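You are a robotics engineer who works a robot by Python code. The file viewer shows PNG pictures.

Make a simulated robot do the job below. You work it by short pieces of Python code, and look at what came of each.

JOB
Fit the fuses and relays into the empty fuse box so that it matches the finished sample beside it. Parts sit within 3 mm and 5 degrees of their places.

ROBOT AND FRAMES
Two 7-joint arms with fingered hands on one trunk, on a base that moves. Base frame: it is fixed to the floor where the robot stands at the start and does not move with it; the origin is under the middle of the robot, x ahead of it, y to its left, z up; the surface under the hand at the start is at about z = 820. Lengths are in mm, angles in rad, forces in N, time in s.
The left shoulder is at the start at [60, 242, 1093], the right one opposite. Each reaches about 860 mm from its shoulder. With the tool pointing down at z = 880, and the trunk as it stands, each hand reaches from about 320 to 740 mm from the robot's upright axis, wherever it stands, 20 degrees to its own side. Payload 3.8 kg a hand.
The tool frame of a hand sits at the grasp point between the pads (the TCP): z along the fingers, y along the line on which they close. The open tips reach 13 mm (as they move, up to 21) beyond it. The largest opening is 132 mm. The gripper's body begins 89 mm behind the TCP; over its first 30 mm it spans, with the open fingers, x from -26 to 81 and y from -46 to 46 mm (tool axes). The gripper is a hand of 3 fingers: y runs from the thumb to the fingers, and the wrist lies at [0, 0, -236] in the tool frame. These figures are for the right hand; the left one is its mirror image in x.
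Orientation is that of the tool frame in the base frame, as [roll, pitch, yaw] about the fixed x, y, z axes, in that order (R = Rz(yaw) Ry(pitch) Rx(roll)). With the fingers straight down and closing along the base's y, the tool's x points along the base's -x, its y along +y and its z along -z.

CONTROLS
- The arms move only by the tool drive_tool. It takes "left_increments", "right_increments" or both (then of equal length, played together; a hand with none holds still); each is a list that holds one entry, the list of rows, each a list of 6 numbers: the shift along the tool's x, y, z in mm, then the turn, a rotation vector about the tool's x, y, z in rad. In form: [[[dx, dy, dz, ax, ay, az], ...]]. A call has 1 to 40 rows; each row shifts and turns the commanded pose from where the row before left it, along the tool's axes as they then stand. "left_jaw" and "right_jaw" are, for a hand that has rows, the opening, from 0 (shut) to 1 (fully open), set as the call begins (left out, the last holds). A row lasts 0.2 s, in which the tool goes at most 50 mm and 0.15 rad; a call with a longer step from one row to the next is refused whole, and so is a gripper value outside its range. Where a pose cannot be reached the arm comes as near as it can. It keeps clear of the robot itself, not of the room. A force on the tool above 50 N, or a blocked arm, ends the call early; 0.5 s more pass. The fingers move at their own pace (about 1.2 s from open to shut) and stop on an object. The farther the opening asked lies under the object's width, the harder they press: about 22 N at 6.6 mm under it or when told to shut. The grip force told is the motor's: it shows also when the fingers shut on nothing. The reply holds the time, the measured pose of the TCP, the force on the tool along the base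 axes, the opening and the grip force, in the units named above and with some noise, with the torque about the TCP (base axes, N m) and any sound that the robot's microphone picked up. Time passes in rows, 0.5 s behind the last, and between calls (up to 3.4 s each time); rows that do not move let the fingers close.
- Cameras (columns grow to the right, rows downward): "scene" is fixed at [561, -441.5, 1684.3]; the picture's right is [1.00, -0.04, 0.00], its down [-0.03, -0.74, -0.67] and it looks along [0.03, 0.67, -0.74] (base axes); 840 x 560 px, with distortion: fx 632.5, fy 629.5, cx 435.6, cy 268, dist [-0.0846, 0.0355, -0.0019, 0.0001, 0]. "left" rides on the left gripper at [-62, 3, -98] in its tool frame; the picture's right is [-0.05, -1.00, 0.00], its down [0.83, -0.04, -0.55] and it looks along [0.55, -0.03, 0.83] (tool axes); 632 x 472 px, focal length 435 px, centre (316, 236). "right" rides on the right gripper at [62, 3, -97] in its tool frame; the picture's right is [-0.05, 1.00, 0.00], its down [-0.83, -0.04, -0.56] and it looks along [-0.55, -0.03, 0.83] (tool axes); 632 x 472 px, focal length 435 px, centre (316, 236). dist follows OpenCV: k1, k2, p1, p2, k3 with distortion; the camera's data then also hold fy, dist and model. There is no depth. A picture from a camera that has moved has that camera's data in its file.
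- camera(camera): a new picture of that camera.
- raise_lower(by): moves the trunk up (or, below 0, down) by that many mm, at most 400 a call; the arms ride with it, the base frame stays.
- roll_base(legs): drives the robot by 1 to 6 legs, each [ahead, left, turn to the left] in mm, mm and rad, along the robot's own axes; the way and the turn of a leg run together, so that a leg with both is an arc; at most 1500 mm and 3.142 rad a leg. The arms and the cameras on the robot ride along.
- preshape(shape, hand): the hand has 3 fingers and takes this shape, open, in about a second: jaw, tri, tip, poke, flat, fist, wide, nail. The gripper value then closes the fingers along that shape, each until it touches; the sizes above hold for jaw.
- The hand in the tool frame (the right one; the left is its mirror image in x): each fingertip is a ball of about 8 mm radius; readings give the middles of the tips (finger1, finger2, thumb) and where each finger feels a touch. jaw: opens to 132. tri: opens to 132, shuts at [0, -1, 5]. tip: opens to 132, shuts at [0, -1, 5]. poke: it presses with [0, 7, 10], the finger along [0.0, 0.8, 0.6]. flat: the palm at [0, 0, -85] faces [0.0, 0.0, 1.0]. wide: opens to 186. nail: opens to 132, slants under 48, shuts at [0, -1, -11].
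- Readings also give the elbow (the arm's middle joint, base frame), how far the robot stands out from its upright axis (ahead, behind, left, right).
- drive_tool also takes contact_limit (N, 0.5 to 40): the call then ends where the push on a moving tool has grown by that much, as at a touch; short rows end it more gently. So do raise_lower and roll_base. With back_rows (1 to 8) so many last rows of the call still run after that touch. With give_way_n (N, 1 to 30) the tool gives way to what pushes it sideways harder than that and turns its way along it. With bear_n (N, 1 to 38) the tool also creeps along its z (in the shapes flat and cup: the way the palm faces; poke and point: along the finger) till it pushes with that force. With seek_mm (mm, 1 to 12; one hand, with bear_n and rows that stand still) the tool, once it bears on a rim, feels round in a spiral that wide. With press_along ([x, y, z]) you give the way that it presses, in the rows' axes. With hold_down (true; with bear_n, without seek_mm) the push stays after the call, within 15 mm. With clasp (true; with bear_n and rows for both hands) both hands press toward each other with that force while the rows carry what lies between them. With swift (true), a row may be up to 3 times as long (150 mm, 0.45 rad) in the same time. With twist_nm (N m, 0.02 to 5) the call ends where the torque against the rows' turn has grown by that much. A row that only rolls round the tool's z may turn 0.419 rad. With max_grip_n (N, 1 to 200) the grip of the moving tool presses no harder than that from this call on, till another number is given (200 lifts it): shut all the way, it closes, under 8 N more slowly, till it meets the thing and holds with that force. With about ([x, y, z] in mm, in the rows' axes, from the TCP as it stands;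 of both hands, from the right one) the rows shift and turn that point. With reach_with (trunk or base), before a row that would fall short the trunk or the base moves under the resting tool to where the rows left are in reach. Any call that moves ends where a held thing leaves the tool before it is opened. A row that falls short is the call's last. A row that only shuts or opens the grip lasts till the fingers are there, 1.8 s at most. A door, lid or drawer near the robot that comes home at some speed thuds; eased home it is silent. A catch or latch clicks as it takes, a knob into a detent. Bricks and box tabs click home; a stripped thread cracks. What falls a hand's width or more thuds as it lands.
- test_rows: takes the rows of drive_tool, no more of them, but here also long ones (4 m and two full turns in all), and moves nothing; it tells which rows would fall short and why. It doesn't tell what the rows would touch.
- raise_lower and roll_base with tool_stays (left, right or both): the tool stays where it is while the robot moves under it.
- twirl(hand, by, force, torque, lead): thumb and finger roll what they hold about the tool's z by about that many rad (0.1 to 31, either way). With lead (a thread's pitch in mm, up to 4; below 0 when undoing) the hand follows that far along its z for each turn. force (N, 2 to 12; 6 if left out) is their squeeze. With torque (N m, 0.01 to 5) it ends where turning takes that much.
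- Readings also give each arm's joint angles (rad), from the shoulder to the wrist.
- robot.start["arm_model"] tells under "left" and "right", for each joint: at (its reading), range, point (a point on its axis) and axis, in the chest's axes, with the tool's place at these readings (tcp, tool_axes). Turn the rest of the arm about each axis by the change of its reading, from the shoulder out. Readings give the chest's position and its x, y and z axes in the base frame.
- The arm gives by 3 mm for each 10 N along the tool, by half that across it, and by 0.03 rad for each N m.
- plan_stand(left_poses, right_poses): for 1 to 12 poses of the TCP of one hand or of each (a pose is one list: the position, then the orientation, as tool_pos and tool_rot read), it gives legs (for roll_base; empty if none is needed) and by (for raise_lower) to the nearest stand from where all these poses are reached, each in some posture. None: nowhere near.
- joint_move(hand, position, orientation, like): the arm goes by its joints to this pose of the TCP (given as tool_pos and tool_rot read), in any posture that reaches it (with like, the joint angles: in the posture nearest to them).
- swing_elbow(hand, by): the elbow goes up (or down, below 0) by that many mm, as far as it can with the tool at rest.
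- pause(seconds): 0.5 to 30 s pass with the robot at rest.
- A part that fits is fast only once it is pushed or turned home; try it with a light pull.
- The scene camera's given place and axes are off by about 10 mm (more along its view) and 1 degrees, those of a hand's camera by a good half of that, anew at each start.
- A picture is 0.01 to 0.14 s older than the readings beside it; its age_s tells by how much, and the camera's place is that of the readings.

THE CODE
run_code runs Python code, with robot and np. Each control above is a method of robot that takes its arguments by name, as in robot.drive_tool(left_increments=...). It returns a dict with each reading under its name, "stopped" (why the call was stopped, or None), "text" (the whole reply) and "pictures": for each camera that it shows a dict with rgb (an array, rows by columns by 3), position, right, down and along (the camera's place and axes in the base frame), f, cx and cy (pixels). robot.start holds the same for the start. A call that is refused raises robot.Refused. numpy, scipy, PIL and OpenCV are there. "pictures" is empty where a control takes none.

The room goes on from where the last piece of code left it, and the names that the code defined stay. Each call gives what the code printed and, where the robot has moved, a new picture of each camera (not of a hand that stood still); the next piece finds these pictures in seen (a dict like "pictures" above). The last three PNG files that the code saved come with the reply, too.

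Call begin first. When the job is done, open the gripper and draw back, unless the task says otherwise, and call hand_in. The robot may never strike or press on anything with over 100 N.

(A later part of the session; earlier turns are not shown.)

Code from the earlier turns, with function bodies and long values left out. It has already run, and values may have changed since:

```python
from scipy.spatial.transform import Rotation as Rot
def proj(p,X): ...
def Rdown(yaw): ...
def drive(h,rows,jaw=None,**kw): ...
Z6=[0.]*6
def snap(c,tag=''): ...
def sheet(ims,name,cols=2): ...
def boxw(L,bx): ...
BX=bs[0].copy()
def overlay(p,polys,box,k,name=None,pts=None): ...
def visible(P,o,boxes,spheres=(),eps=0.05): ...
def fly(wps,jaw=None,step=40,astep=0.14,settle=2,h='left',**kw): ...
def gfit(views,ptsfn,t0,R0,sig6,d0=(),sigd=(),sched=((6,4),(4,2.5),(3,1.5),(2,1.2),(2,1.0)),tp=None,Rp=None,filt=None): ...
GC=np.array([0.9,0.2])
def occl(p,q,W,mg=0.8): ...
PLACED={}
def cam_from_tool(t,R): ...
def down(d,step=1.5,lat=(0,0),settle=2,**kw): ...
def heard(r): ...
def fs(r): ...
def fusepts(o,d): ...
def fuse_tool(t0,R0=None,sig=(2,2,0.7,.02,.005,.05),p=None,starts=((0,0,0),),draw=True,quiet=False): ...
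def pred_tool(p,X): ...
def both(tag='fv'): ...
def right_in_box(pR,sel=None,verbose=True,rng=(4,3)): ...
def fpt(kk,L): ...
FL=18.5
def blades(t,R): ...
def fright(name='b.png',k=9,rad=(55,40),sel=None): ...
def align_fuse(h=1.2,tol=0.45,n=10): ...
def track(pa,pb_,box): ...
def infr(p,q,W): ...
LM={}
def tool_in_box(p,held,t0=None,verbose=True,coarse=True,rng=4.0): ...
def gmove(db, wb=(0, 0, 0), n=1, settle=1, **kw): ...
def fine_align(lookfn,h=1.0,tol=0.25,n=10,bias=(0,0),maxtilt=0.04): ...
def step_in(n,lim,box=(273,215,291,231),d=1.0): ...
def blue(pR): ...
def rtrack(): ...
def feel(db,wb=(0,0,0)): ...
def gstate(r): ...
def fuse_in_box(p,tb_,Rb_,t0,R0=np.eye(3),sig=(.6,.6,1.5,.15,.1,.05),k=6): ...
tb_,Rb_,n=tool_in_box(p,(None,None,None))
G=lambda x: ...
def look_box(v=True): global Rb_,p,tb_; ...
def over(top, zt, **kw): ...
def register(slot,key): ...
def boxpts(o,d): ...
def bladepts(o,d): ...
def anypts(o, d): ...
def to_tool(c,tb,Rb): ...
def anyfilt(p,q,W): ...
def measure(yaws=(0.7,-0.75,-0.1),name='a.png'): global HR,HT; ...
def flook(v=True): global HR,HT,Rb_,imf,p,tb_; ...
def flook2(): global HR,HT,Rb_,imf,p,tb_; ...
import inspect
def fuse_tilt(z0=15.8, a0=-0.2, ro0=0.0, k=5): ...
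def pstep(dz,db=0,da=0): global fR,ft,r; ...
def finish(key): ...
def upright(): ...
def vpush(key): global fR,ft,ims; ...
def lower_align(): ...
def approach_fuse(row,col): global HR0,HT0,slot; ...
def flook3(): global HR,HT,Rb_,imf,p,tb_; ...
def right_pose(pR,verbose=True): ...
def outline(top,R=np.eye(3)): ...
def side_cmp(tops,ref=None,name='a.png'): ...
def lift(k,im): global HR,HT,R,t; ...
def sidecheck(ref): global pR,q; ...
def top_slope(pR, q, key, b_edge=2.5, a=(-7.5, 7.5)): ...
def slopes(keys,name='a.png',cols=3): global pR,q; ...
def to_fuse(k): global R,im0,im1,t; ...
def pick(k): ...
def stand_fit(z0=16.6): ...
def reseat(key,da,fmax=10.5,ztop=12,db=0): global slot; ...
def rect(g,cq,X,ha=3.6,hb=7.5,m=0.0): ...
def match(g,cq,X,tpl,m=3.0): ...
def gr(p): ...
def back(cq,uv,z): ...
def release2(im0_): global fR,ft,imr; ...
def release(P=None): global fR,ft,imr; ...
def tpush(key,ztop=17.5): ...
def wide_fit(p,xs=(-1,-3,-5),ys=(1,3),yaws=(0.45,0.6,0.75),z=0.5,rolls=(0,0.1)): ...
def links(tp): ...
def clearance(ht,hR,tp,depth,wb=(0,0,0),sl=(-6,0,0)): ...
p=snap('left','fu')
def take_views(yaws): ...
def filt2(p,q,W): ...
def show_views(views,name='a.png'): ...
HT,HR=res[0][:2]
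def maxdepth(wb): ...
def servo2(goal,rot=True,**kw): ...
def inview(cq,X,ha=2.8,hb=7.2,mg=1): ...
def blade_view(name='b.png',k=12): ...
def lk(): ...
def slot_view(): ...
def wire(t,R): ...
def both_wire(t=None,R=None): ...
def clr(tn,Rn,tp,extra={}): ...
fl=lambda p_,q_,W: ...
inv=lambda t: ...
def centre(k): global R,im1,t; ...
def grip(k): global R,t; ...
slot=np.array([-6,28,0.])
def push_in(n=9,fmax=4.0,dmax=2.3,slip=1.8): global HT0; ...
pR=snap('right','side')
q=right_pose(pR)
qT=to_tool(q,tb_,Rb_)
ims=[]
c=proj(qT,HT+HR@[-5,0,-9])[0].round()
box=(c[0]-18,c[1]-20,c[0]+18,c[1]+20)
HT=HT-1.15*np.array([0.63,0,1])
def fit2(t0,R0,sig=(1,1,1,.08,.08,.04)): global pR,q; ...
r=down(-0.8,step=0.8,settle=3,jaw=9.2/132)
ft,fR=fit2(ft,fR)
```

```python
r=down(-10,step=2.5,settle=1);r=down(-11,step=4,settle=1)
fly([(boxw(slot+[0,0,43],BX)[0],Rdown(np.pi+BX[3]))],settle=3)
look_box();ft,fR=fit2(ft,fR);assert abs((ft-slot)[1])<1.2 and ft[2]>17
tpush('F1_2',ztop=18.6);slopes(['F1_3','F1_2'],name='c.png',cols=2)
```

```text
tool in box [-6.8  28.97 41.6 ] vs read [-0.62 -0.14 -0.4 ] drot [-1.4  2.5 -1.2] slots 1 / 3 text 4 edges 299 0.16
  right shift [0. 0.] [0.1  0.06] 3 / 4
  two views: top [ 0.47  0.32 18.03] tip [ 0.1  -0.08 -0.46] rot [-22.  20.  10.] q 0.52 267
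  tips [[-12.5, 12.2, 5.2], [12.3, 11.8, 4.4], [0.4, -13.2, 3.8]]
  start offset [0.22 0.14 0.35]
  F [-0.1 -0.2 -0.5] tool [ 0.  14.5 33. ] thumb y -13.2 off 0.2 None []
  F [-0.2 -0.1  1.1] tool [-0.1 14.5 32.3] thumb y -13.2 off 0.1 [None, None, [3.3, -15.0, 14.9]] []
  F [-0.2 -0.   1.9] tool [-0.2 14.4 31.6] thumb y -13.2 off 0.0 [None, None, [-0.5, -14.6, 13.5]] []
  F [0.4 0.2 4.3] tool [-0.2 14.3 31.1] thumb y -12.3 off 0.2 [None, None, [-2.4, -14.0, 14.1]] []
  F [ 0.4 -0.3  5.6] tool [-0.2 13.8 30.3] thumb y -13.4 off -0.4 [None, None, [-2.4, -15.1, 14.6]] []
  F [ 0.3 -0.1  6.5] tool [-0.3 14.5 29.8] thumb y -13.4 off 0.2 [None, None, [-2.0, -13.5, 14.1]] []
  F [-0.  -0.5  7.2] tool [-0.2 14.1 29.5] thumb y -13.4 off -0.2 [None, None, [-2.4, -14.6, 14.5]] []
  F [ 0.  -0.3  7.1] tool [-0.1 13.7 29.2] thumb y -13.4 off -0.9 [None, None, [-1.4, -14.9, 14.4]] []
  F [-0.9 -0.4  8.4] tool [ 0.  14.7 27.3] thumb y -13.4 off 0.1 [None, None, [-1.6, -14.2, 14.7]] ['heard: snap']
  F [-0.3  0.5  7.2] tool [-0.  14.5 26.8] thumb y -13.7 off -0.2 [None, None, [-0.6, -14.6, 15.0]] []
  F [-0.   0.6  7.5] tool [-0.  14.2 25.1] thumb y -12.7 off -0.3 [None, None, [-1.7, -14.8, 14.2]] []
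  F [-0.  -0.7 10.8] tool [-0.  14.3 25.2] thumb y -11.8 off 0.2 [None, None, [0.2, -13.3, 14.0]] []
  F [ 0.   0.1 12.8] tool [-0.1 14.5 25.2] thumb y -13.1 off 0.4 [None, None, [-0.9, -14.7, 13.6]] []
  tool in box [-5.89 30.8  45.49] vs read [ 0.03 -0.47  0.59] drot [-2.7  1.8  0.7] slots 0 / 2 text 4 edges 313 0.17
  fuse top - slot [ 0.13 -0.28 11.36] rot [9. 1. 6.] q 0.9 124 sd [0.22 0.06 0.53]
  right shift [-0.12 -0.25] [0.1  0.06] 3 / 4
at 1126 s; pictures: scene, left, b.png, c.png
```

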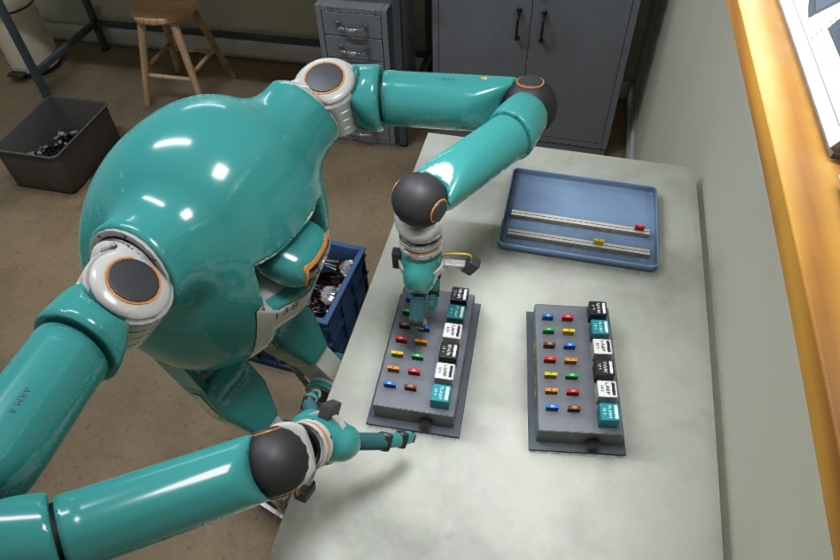

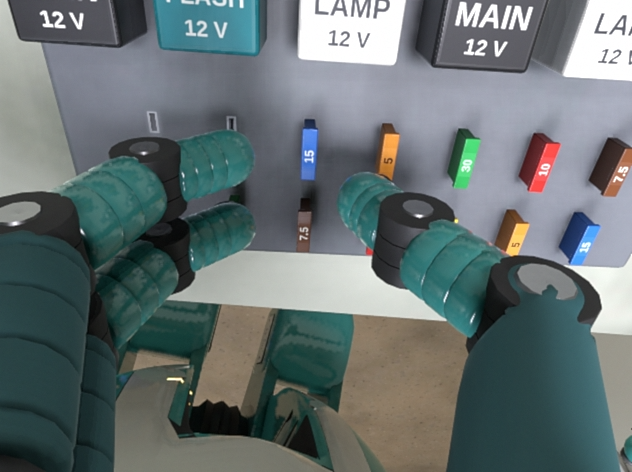

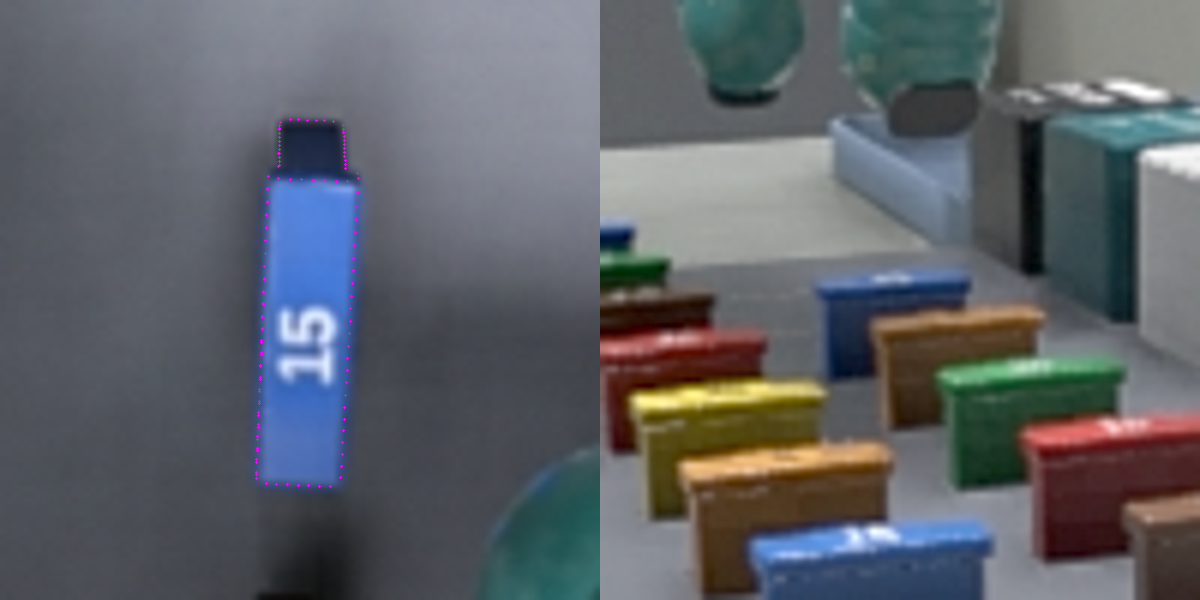

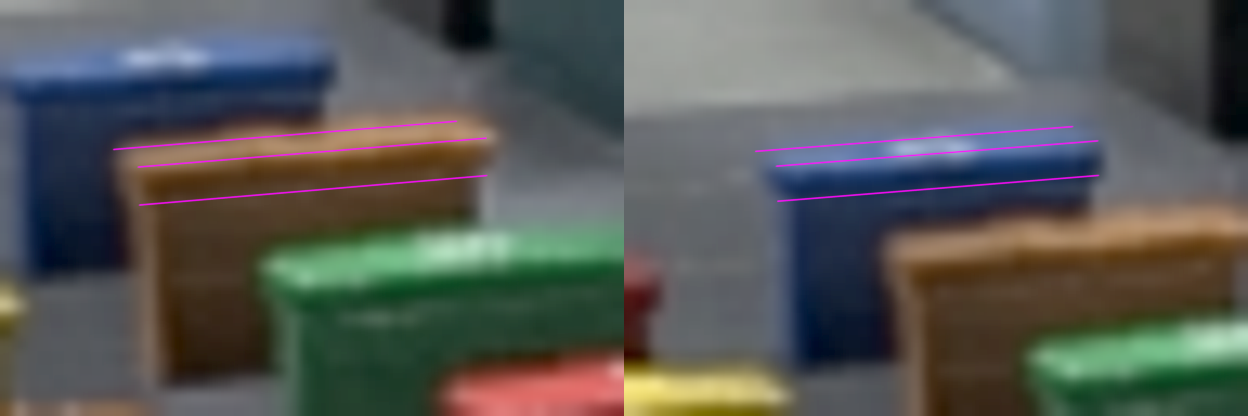

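```python
GC=np.array(GC,float)
s_=inspect.getsource(centre).replace("tgt=np.array([GC[0],GC[1],1.3])","tgt=np.array([1.05,GC[1],1.3])").replace("abs(inv(t)-0.82)<0.3","abs(inv(t)-0.98)<0.25");exec(s_)
s_=inspect.getsource(grip).replace("1.15<inv(t)<2.05","1.35<inv(t)<2.05 and r['left_grasp_force']>4.5");exec(s_)
pick('y5');measure();r=robot.pause(seconds=0.5);print(r['left_grasp_force'],r['left_touch'])
```

```text
fuse in tool [ 1.01  0.12 28.46] rot mrad [  0.  -1. -12.] q 0.66 100 tip [ 1.    0.12 46.96] sd [0.29 0.05 0.55] [9. 5. 7.]
  fuse in tool [ 0.33  0.1  11.67] rot mrad [ 0. -2.  2.] q 0.68 96 tip [ 0.29  0.09 30.17] sd [0.28 0.04 0.52] [10.  5.  6.]
    [ 2.2  -0.01  2.85] 1.18 0.74
    [1.42 0.15 2.29] 0.74 0.77
    [0.29 0.5  0.91] 0.47 0.66
    [0.44 0.67 1.09] 0.5 0.71
    [1.56 0.46 1.23] 1.54 0.71
    [ 1.74 -0.53  2.97] 0.64 0.72
    [ 0.55 -0.3   0.89] 0.74 0.68
[[-10.3, 1.9, 4.3], [9.2, 3.0, 5.9], [0.4, -2.1, 4.5]] 5.2
  fuse in tool [1.04 1.49 0.7 ] rot mrad [120.  -8.  32.] q 0.62 98 tip [ 0.93 -0.73 19.06] sd [0.35 0.05 0.61] [12. 14.  9.]
  centring 1.35
[[-9.7, 2.1, 5.0], [7.8, 3.7, 5.1], [-0.1, -2.3, 4.5]] 3.5
  fuse in tool [0.73 1.32 0.43] rot mrad [109. -24.  43.] q 0.62 117 tip [ 0.32 -0.7  18.82] sd [0.3  0.09 0.53] [ 9. 12.  8.]
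  tool in box [-45.39 -74.05  53.79] vs read [ 0.84 -0.53  0.07] drot [1.1 1.3 1.6] slots 0 / 0 text 0 edges 296 0.2
  right shift [-0.06 -0.31] [0.1  0.06] 4 / 4
  tool in box [-46.22 -73.38  55.8 ] vs read [-0.96 -1.27  0.94] drot [ 0.1 -0.6  1.5] slots 0 / 0 text 0 edges 251 0.18
  right shift [0. 0.] [0.   0.06] 3 / 4
  tool in box [-46.14 -72.69  56.96] vs read [ 0.13 -1.37 -0.21] drot [-0.3  2.2  1.9] slots 0 / 0 text 0 edges 455 0.22
  right shift [0.12 0.  ] [0.06 0.  ] 3 / 4
  fuse in tool [0.4  1.32 0.36] rot mrad [ 83. -25.  90.] q 0.56 110 tip [ 0.01 -0.24 18.79] sd [0.26 0.07 0.43] [11.  8.  8.]
  MEASURED [-0.62  1.23 -1.05] [77. -3. 92.] tip [-0.62 -0.18 17.39] q 0.52 133
3.2 [[-9.1, 0.7, 5.1], [7.9, 2.6, 4.3], [-0.4, -1.6, 3.1]]
at 1148 s; pictures: scene, left, b.png, a.png
```

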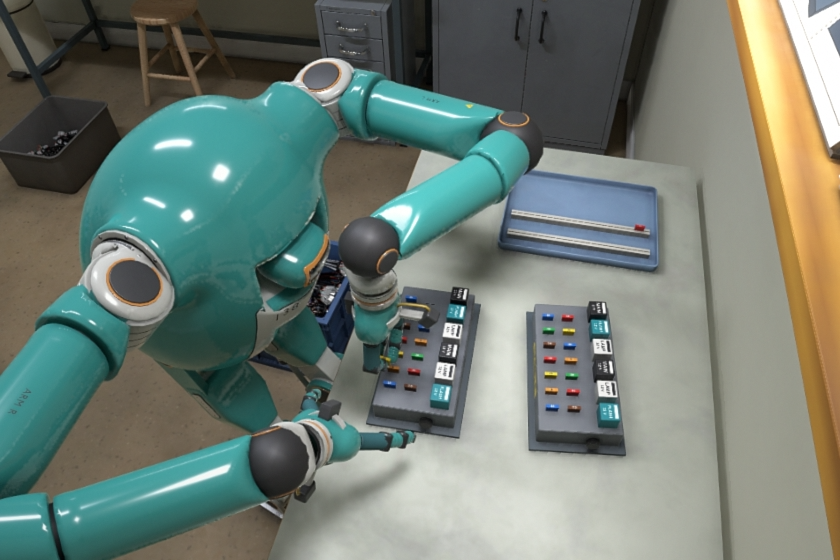

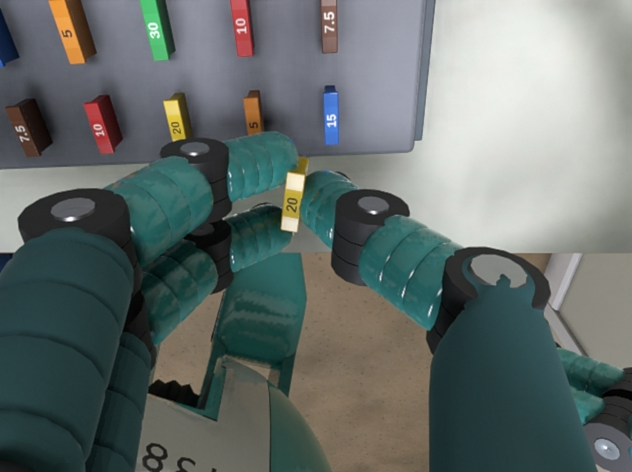

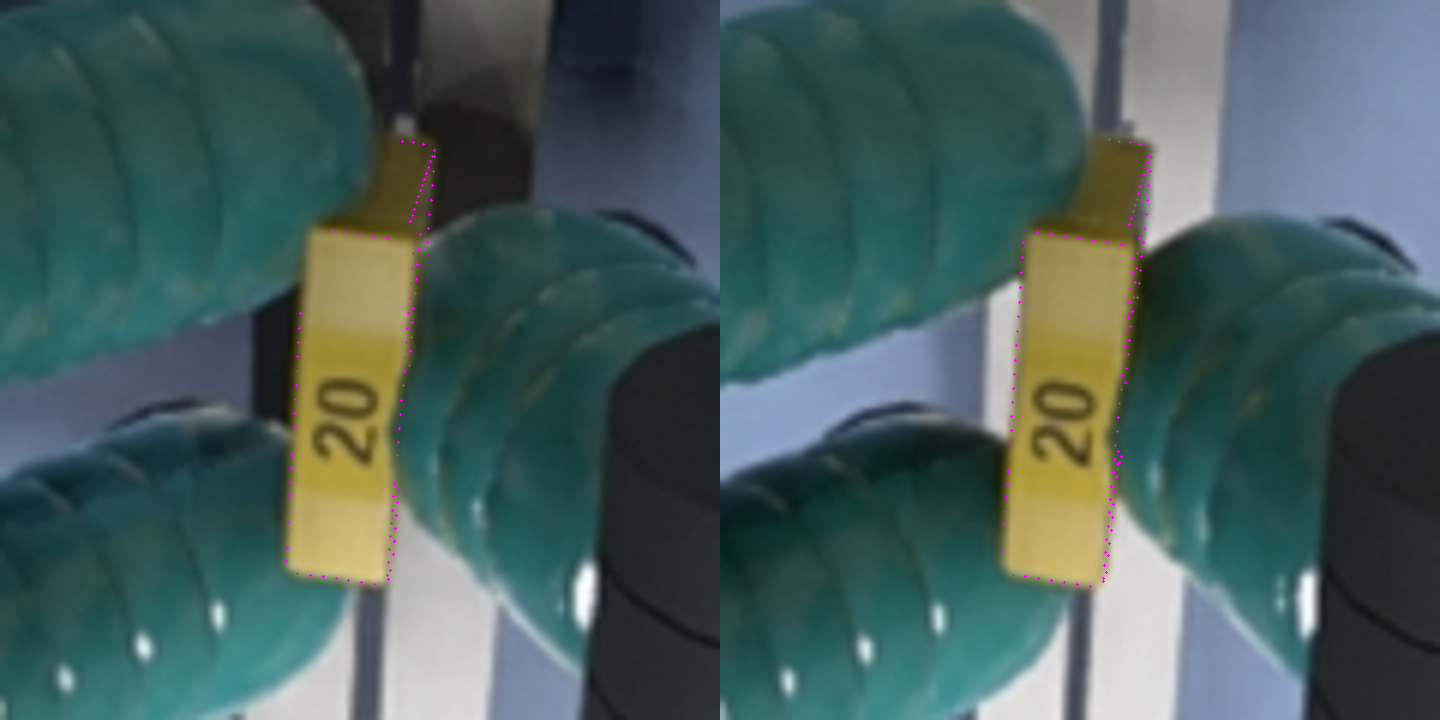

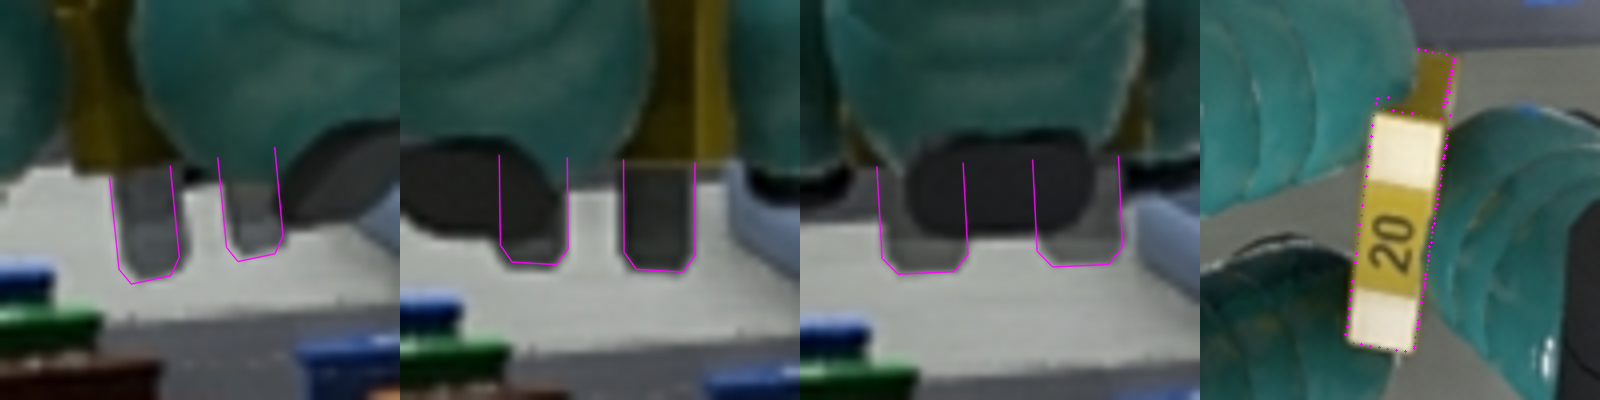

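```python
r=drive('left',[Z6]*1,jaw=0,max_grip_n=2.0);print(r['left_grasp_force'],r['left_touch'])
P=approach_fuse(1,1)
def ray_check(ss=(0,-0.7,-1.4),ref=None):
    global pR,q
    pR=snap('right','side');q=right_pose(pR);qT=to_tool(q,tb_,Rb_);ims=[]
    c=proj(qT,HT+HR@[-5,0,-9])[0].round();box=(c[0]-18,c[1]-20,c[0]+18,c[1]+20)
    for s in ss:
        t_=HT+s*np.array([0.63,0,1]);print(s,(tb_+Rb_@t_-slot).round(1),(tb_+Rb_@(t_+HR@[0,0,-FL])-slot).round(1))
        m=[(proj(qT,b),(255,0,255)) for b in wire(t_,HR)]+[(proj(qT,b),(255,0,255)) for b in blades(t_,HR)]+([(proj(q,l),(255,255,0)) for l in wire(LM[ref][0]+[0,0,0.1],np.eye(3))] if ref else [])
        ims.append(G(overlay(pR,m,box,13)[::-1,::-1]))
    ims.append(G(overlay(pR,[],box,13)[::-1,::-1]));sheet(ims,'a.png',4)
ray_check(ref='F1_2');sheet([imf],'b.png',1)
```

```text
2.8 [[-10.7, 2.4, 3.9], [8.3, 2.4, 4.1], [-0.7, -2.6, 4.1]]
  tool in box [-8.81 53.05 35.16] vs read [ 0.14 -0.45  1.01] drot [ 0.   0.4 -2.4] slots 0 / 0 text 2 edges 184 0.16
  TIP [-2.22 -1.7  17.8 ] rot [14.  2.  7.] | hand drift [-0.09 -0.22 -0.01] [-14.  -2.  -7.] q 0.69 slots 2 e 0.16
  tool in box [-8.81 53.06 35.16] vs read [ 0.14 -0.44  1.01] drot [-0.   0.4 -2.5] slots 0 / 0 text 2 edges 184 0.17
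  TIP [-2.21 -1.69 17.8 ] rot [14.  1.  7.] | hand drift [-0.09 -0.22 -0.01] [-14.  -2.  -8.] q 0.71 slots 2 e 0.17
  tool in box [-6.04 56.27 25.2 ] vs read [-0.31 -0.18 -0.43] drot [-0.4  4.6 -0.2] slots 0 / 0 text 3 edges 171 0.28
  TIP [0.48 0.96 7.84] rot [-15.   5.   6.] | hand drift [-0.07 -0.24 -0.01] [14.  0. -4.] q 0.5 slots 3 e 0.28
  TIP [-0.35  0.16  3.14] rot [ 1.  4. 30.] | hand drift [-0.1   0.    0.01] [  0.   1. -29.] q 0.6 slots 2 e 0.29
  TIP [0.33 0.15 1.83] rot [ -4. -14.   1.] | hand drift [-0.1  -0.02  0.01] [ -2.   0. -25.] q 0.61 slots 3 e 0.26
  TIP [ 1.04 -0.14  0.99] rot [-29.   0.  -7.] | hand drift [-0.03 -0.07  0.  ] [ 11.   0. -17.] q 0.53 slots 3 e 0.26
  TIP [ 1.   -0.04  2.02] rot [-12.   5. -13.] | hand drift [-0.16 -0.06  0.  ] [ 11.   0. -12.] q 0.46 slots 3 e 0.26
  TIP [-0.28  0.76  1.92] rot [14.  8.  4.] | hand drift [-0.17 -0.04  0.  ] [  4.   0. -20.] q 0.66 slots 3 e 0.25
  TIP [-0.04 -0.25  1.87] rot [10.  8.  2.] | hand drift [-0.16 -0.05  0.  ] [  7.   0. -18.] q 0.54 slots 3 e 0.27
  right shift [0. 0.] [0.1  0.06] 3 / 4
0 [ 0.1 -0.4 20.4] [-0.  -0.2  1.9]
-0.7 [ 0.6 -0.5 21.1] [ 0.4 -0.3  2.6]
-1.4 [ 1.  -0.5 21.8] [ 0.9 -0.3  3.3]
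at 1154 s; pictures: scene, left, a.png, b.png
```

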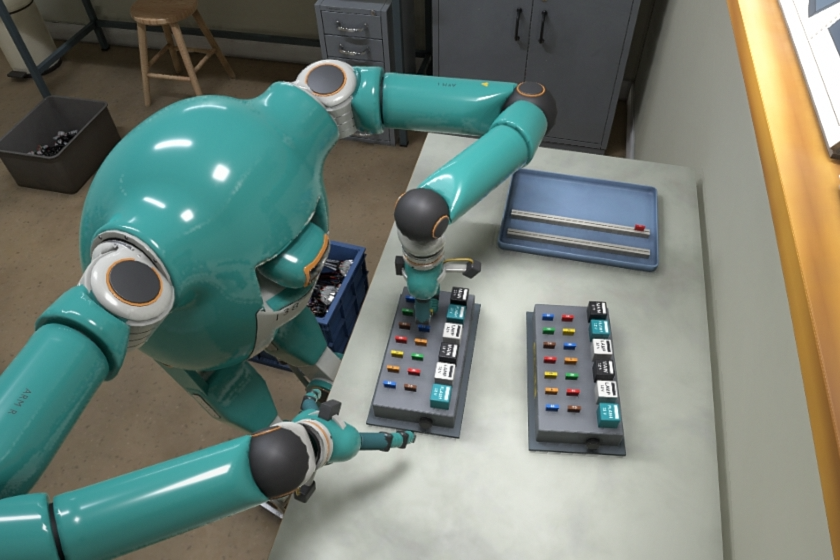

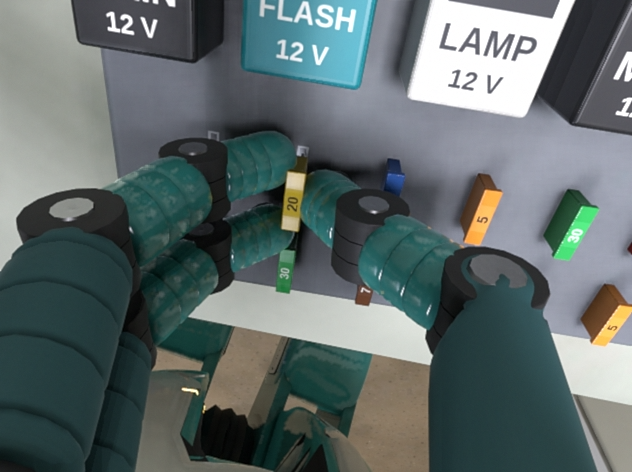

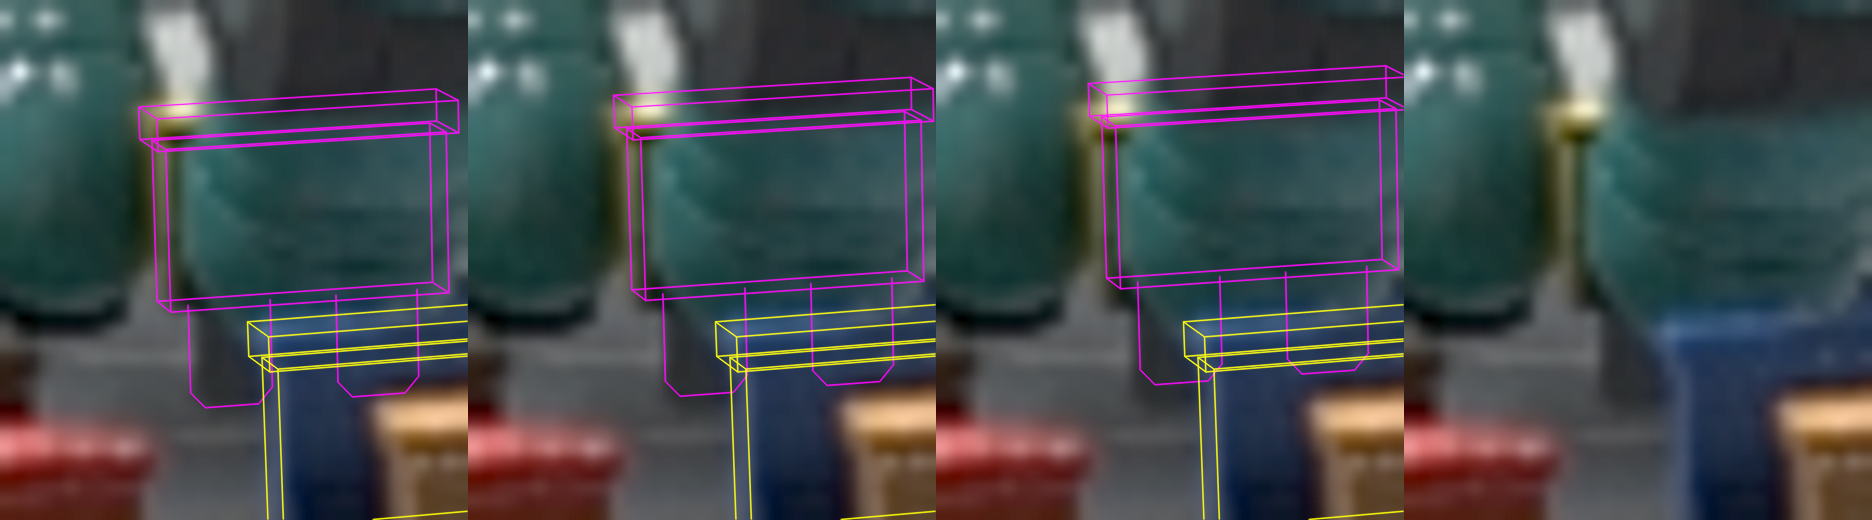

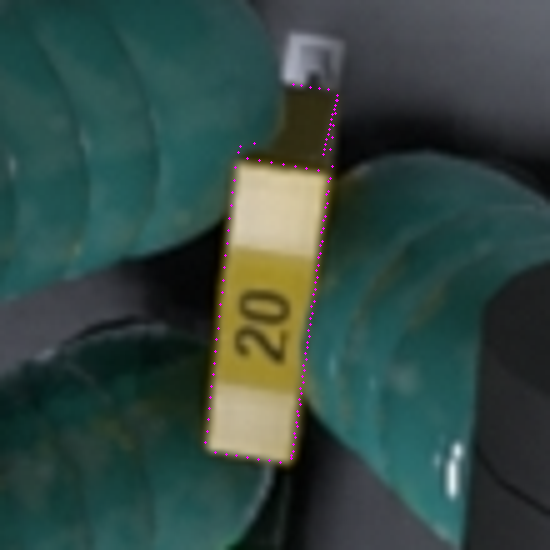

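```python
HT=HT-0.2*np.array([0.63,0,1]);HR0=HR.copy()
P,w,F,ims=push_in(fmax=3,dmax=1.3,slip=1.0)
sheet(ims[-3:],'b.png',3);ray_check(ref='F1_2')
```

```text
TOP [ 0.2 -0.4 19.8] TIP [ 0.3 -0.4  1.3] rot [-0. -5.  2.] | drift [ 0.  -0.  -0.1] q 0.62 tool [-0.6 -1.5 18.3] F [0.1 0.3 0.1] g 2.6 [] 
  TOP [ 0.2 -0.4 19.2] TIP [ 0.2 -0.4  0.7] rot [-0. -3.  2.] | drift [ 0.  -0.  -0.3] q 0.61 tool [-0.6 -1.5 17.6] F [0.4 0.2 1. ] g 1.9 [] 
  TOP [ 0.9 -0.3 18.7] TIP [ 0.9 -0.3  0.2] rot [-1.  3. -1.] | drift [ 0.   0.  -0.6] q 0.6 tool [ 0.1 -1.4 16.8] F [-0.2  0.1  1.8] g 1.5 [] 
  TOP [ 0.8 -0.3 17.6] TIP [ 0.7 -0.3 -0.9] rot [-1.  5. -2.] | drift [ 0.   0.1 -0.8] q 0.73 tool [-0.  -1.5 15.4] F [ 0.1 -0.6  2.5] g 1.9 [] 
  TOP [ 0.8 -0.3 17.3] TIP [ 0.6 -0.3 -1.2] rot [-3.  9. -0.] | drift [-0.   0.3 -1.3] q 0.68 tool [-0.  -1.5 14.6] F [-0.2  0.1  3.6] g 2.3 [] 
  right shift [-0.25 -0.12] [0.16 0.06] 3 / 4
0 [ 0.8 -0.3 17.3] [ 0.6 -0.3 -1.2]
-0.7 [ 1.2 -0.3 18. ] [ 1.1 -0.3 -0.5]
-1.4 [ 1.7 -0.3 18.7] [ 1.5 -0.4  0.2]
at 1158 s; pictures: scene, left, b.png, a.png
```

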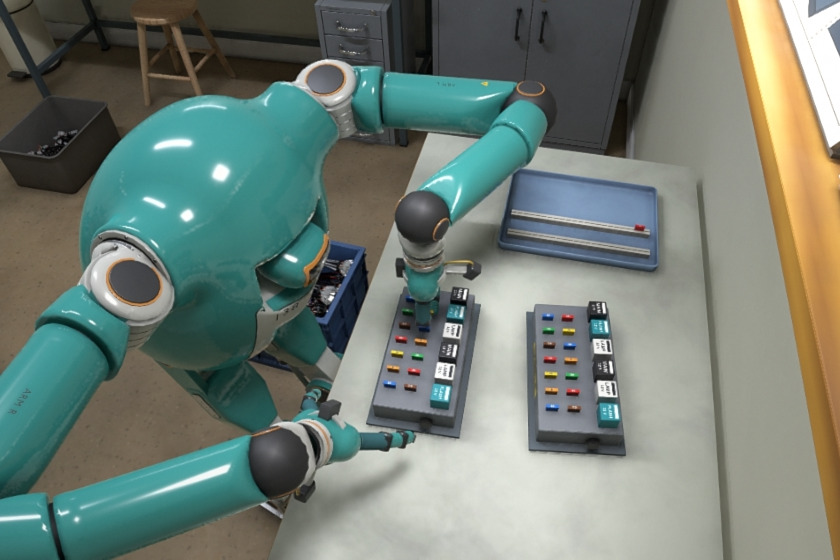

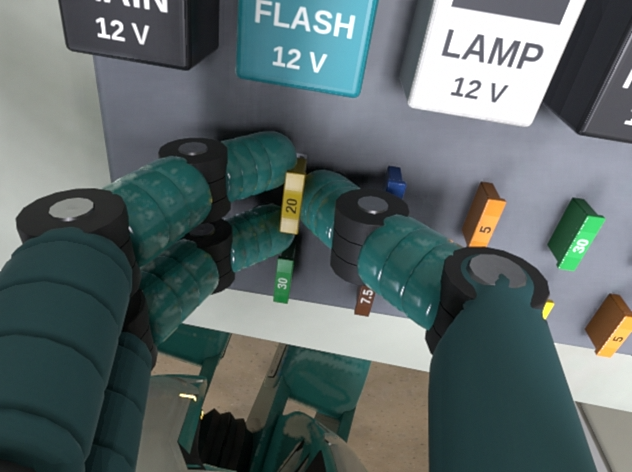

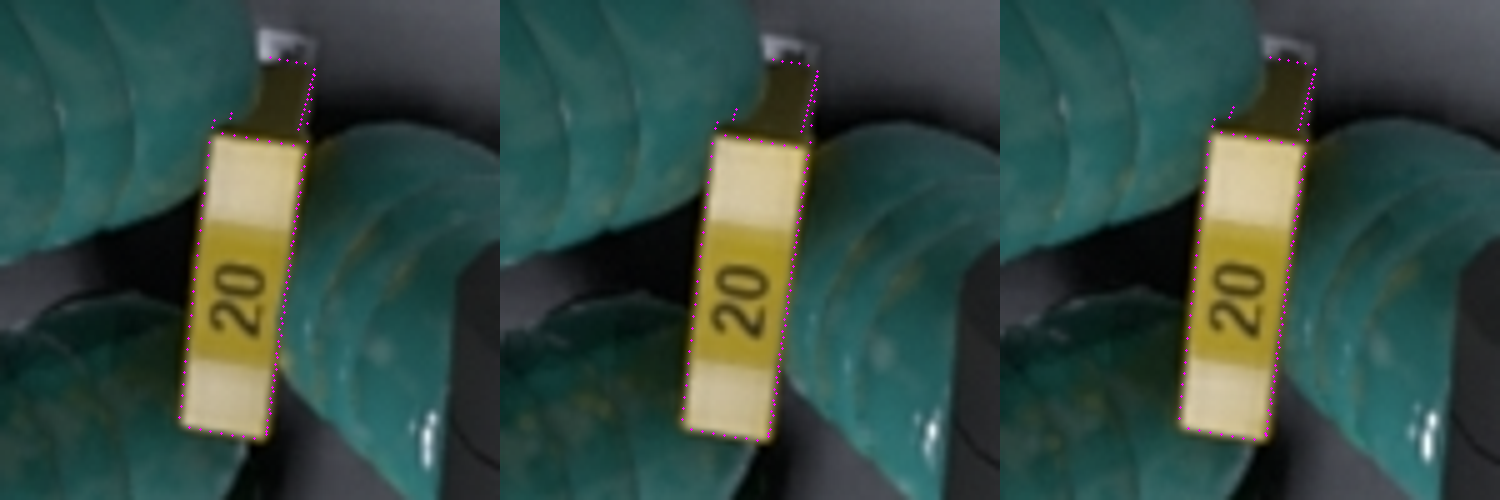

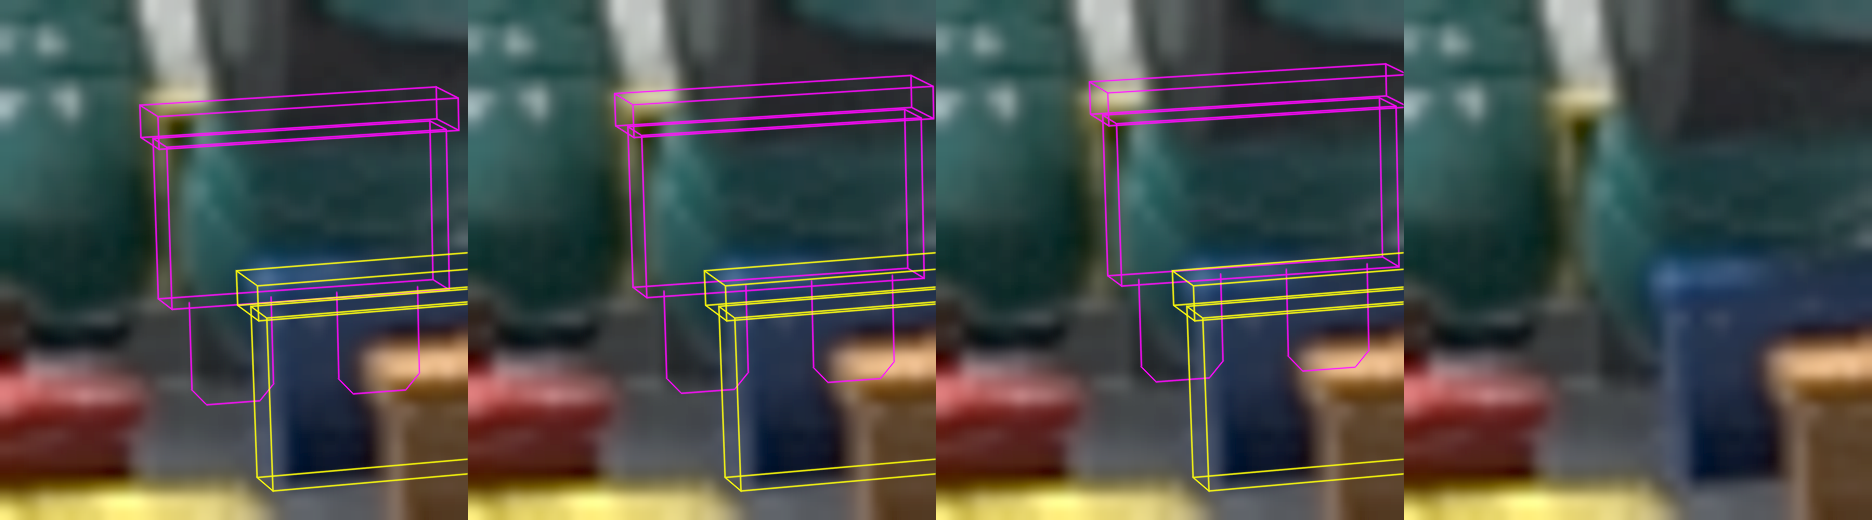

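```python
r=gmove([-0.7,0.1,0],settle=3);P,w=flook3();print(r['left_mean force'])
def cage_release():
    global ft,fR
    top=tb_+Rb_@HT
    r=drive('left',[Z6]*1,jaw=0,max_grip_n=1)
    r=down(-2.0,step=2.0,settle=2,jaw=8/132,max_grip_n=5);fs(r);print(r.get('left_touch'))
    look_box();ft,fR,im0_=stand_fit(top[2]);ft,fR=fit2([top[0],ft[1],top[2]+0.2],fR);both_wire(Rb_.T@(ft-tb_),Rb_.T@fR)
cage_release()
```

```text
TOP [ 0.3 -0.4 16.9] TIP [ 0.3 -0.3 -1.6] rot [ 2. -1. -1.] | drift [-0.   0.3 -1. ] q 0.8 tool [-0.6 -1.7 14.6] [0.61, -0.35, 2.83]
   t 1160.5 pos [563.3, 177.4, 882.5] F [0.05, -0.16, -0.11] T [0.0, 0.02, 0.0] w 5.8 g 0.0  []
None
  tool in box [-6.88 54.29 15.43] vs read [-0.21 -0.72 -0.03] drot [-1.1  3.5 -0.5] slots 0 / 1 text 3 edges 183 0.25
  stands: top [-0.09  0.39 16.58] tip [ 0.19  0.58 -1.91] rot [ 10. -15.  -2.] q 0.68 146
  right shift [ 0.   -0.25] [0.16 0.1 ] 3 / 4
  two views: top [ 0.06  0.37 16.87] tip [ 0.44  0.09 -1.63] rot [-15. -21.  -3.] q 0.58 194
  right shift [ 0.   -0.25] [0.16 0.1 ] 3 / 4
at 1161 s; pictures: scene, left, a.png
```

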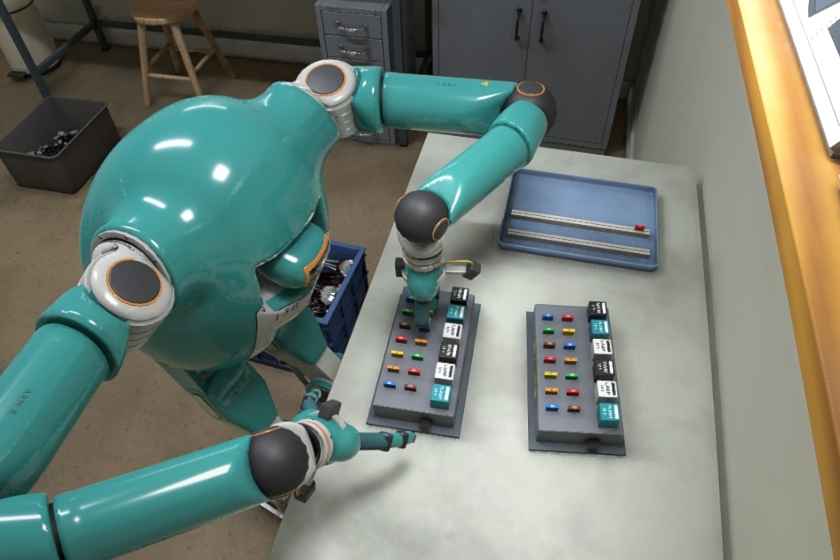

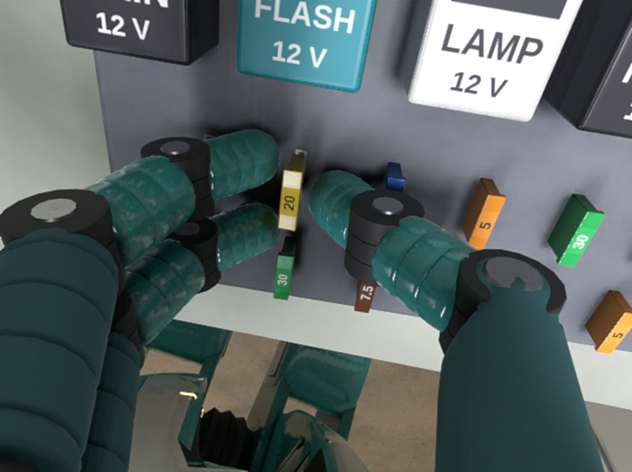

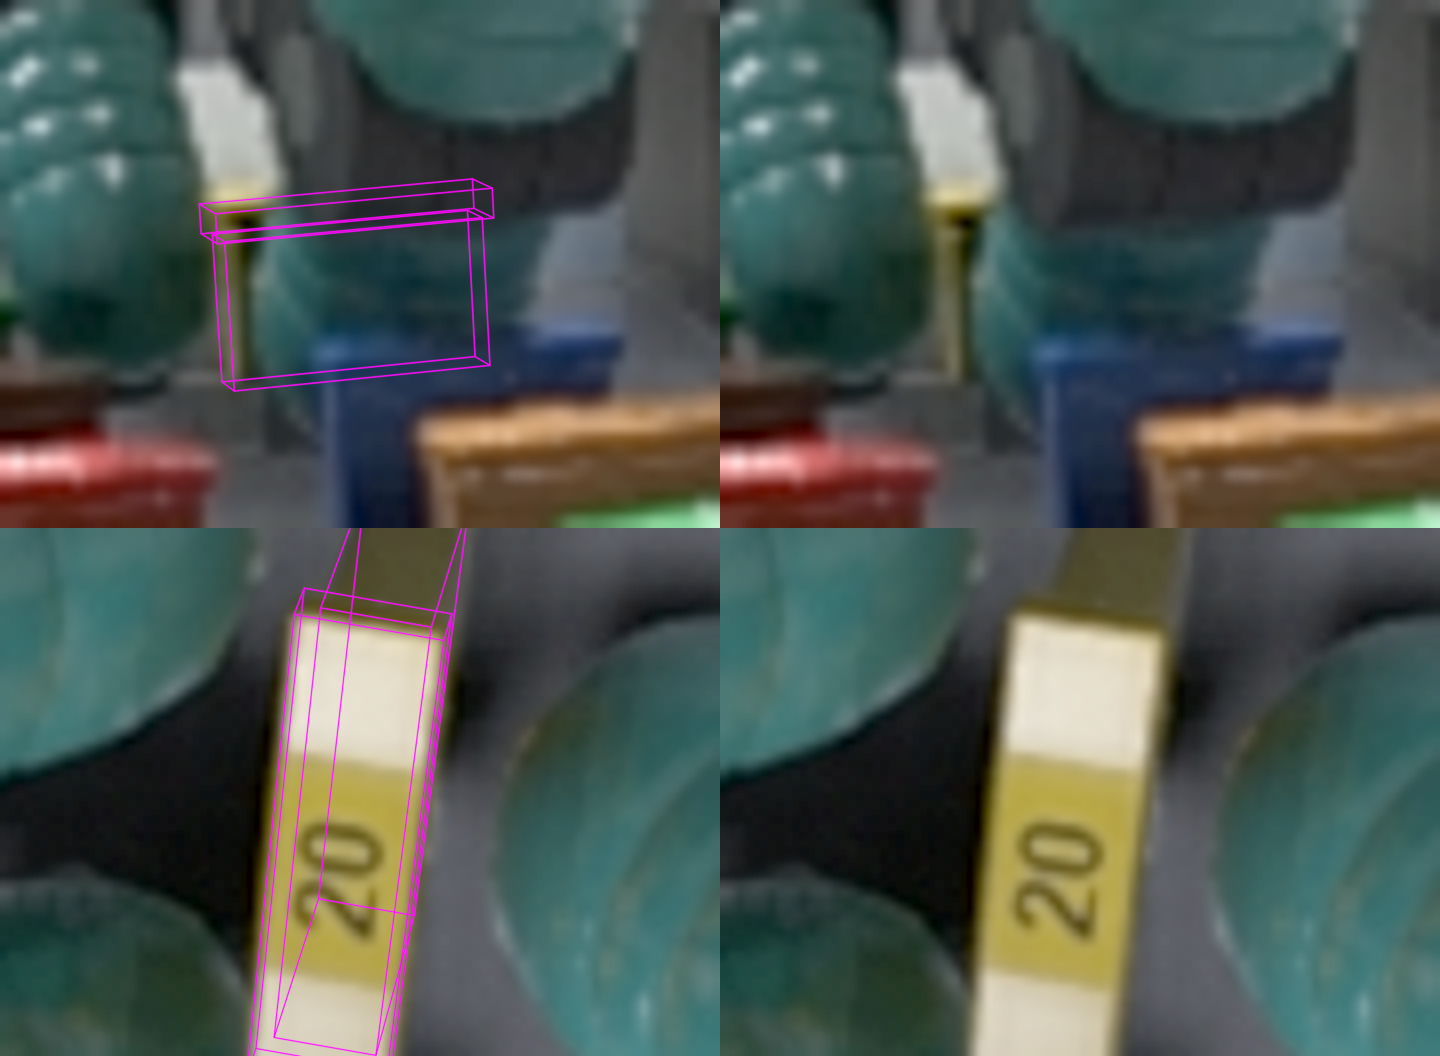

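```python
def lift_and_push(key,prev):
    global ft,fR
    r=down(-10,step=2.5,settle=1);r=down(-13,step=4,settle=1)
    fly([(boxw(slot+[0,0,43],BX)[0],Rdown(np.pi+BX[3]))],settle=3)
    look_box();ft,fR=fit2(ft,fR);assert abs((ft-slot)[1])<2.4 and ft[2]>15
    tpush(key,ztop=max(ft[2]+0.5,17.6));slopes([prev,key],name='c.png',cols=2)
lift_and_push('F1_1','F1_2')
```

```text
tool in box [-5.48 57.22 42.88] vs read [-0.55  0.61 -0.77] drot [-1.7  3.2 -0.5] slots 0 / 2 text 4 edges 301 0.21
  right shift [-0.25 -0.25] [0.16 0.06] 3 / 4
  two views: top [ 0.33  0.23 17.1 ] tip [ 0.71 -0.02 -1.4 ] rot [-14. -20.   5.] q 0.66 240
  tips [[-12.1, 11.5, 4.7], [12.0, 13.4, 5.4], [0.3, -12.6, 3.9]]
  start offset [-0.55  0.28 -0.02]
  F [ 0.1 -0.1  0. ] tool [ 0.7 15.  32.5] thumb y -12.6 off 1.0 None []
  F [-0.1  0.1  0.9] tool [ 0.9 14.  31.7] thumb y -12.6 off 0.1 [None, None, [-4.9, -14.9, 15.7]] []
  F [ 0.3 -0.1  2.6] tool [ 0.9 13.9 31.3] thumb y -12.6 off 0.1 [None, None, [-2.1, -14.8, 14.5]] []
  F [ 0.1 -0.5  4.4] tool [ 1.  13.8 30.9] thumb y -12.4 off 0.0 [None, None, [-0.7, -14.3, 13.8]] []
  F [ 0.5 -0.8  6.5] tool [ 0.5 13.6 30.1] thumb y -14.2 off -0.5 [None, None, [-0.9, -16.3, 14.8]] []
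  F [-0.1 -0.2  7.7] tool [ 0.4 13.5 29.6] thumb y -13.3 off -0.8 [None, None, [0.2, -14.8, 13.7]] []
  F [ 0.4 -0.7  8.5] tool [ 0.3 14.  29. ] thumb y -13.3 off -0.5 [None, None, [-1.6, -15.1, 14.0]] []
  F [ 0.9 -0.2  8.9] tool [ 0.2 14.5 28.4] thumb y -13.3 off -0.2 [None, None, [-1.6, -14.8, 14.2]] []
  F [0.2 0.6 6.8] tool [ 0.2 14.1 26.8] thumb y -13.4 off -0.4 [None, None, [-0.9, -14.8, 15.2]] ['heard: snap']
  F [0.6 0.  6.7] tool [ 0.2 14.4 25.2] thumb y -13.0 off -0.1 [None, None, [-2.5, -14.9, 14.1]] []
  F [ 0.8 -0.5  9.9] tool [ 0.2 14.3 25.5] thumb y -11.8 off 0.2 [None, None, [-0.9, -14.3, 14.2]] []
  F [ 0.7 -0.2 11. ] tool [ 0.2 14.3 25.1] thumb y -13.3 off 0.3 [None, None, [-1.2, -13.9, 13.6]] []
  tool in box [-5.16 57.92 47.03] vs read [-0.34 -0.76 -0.18] drot [-3.3  0.2 -0. ] slots 0 / 2 text 4 edges 323 0.22
  fuse top - slot [ 0.24 -0.29 11.77] rot [11. -3.  3.] q 0.98 124 sd [0.22 0.05 0.52]
  right shift [-0.12 -0.25] [0.16 0.06] 3 / 4
at 1183 s; pictures: scene, left, b.png, c.png
```

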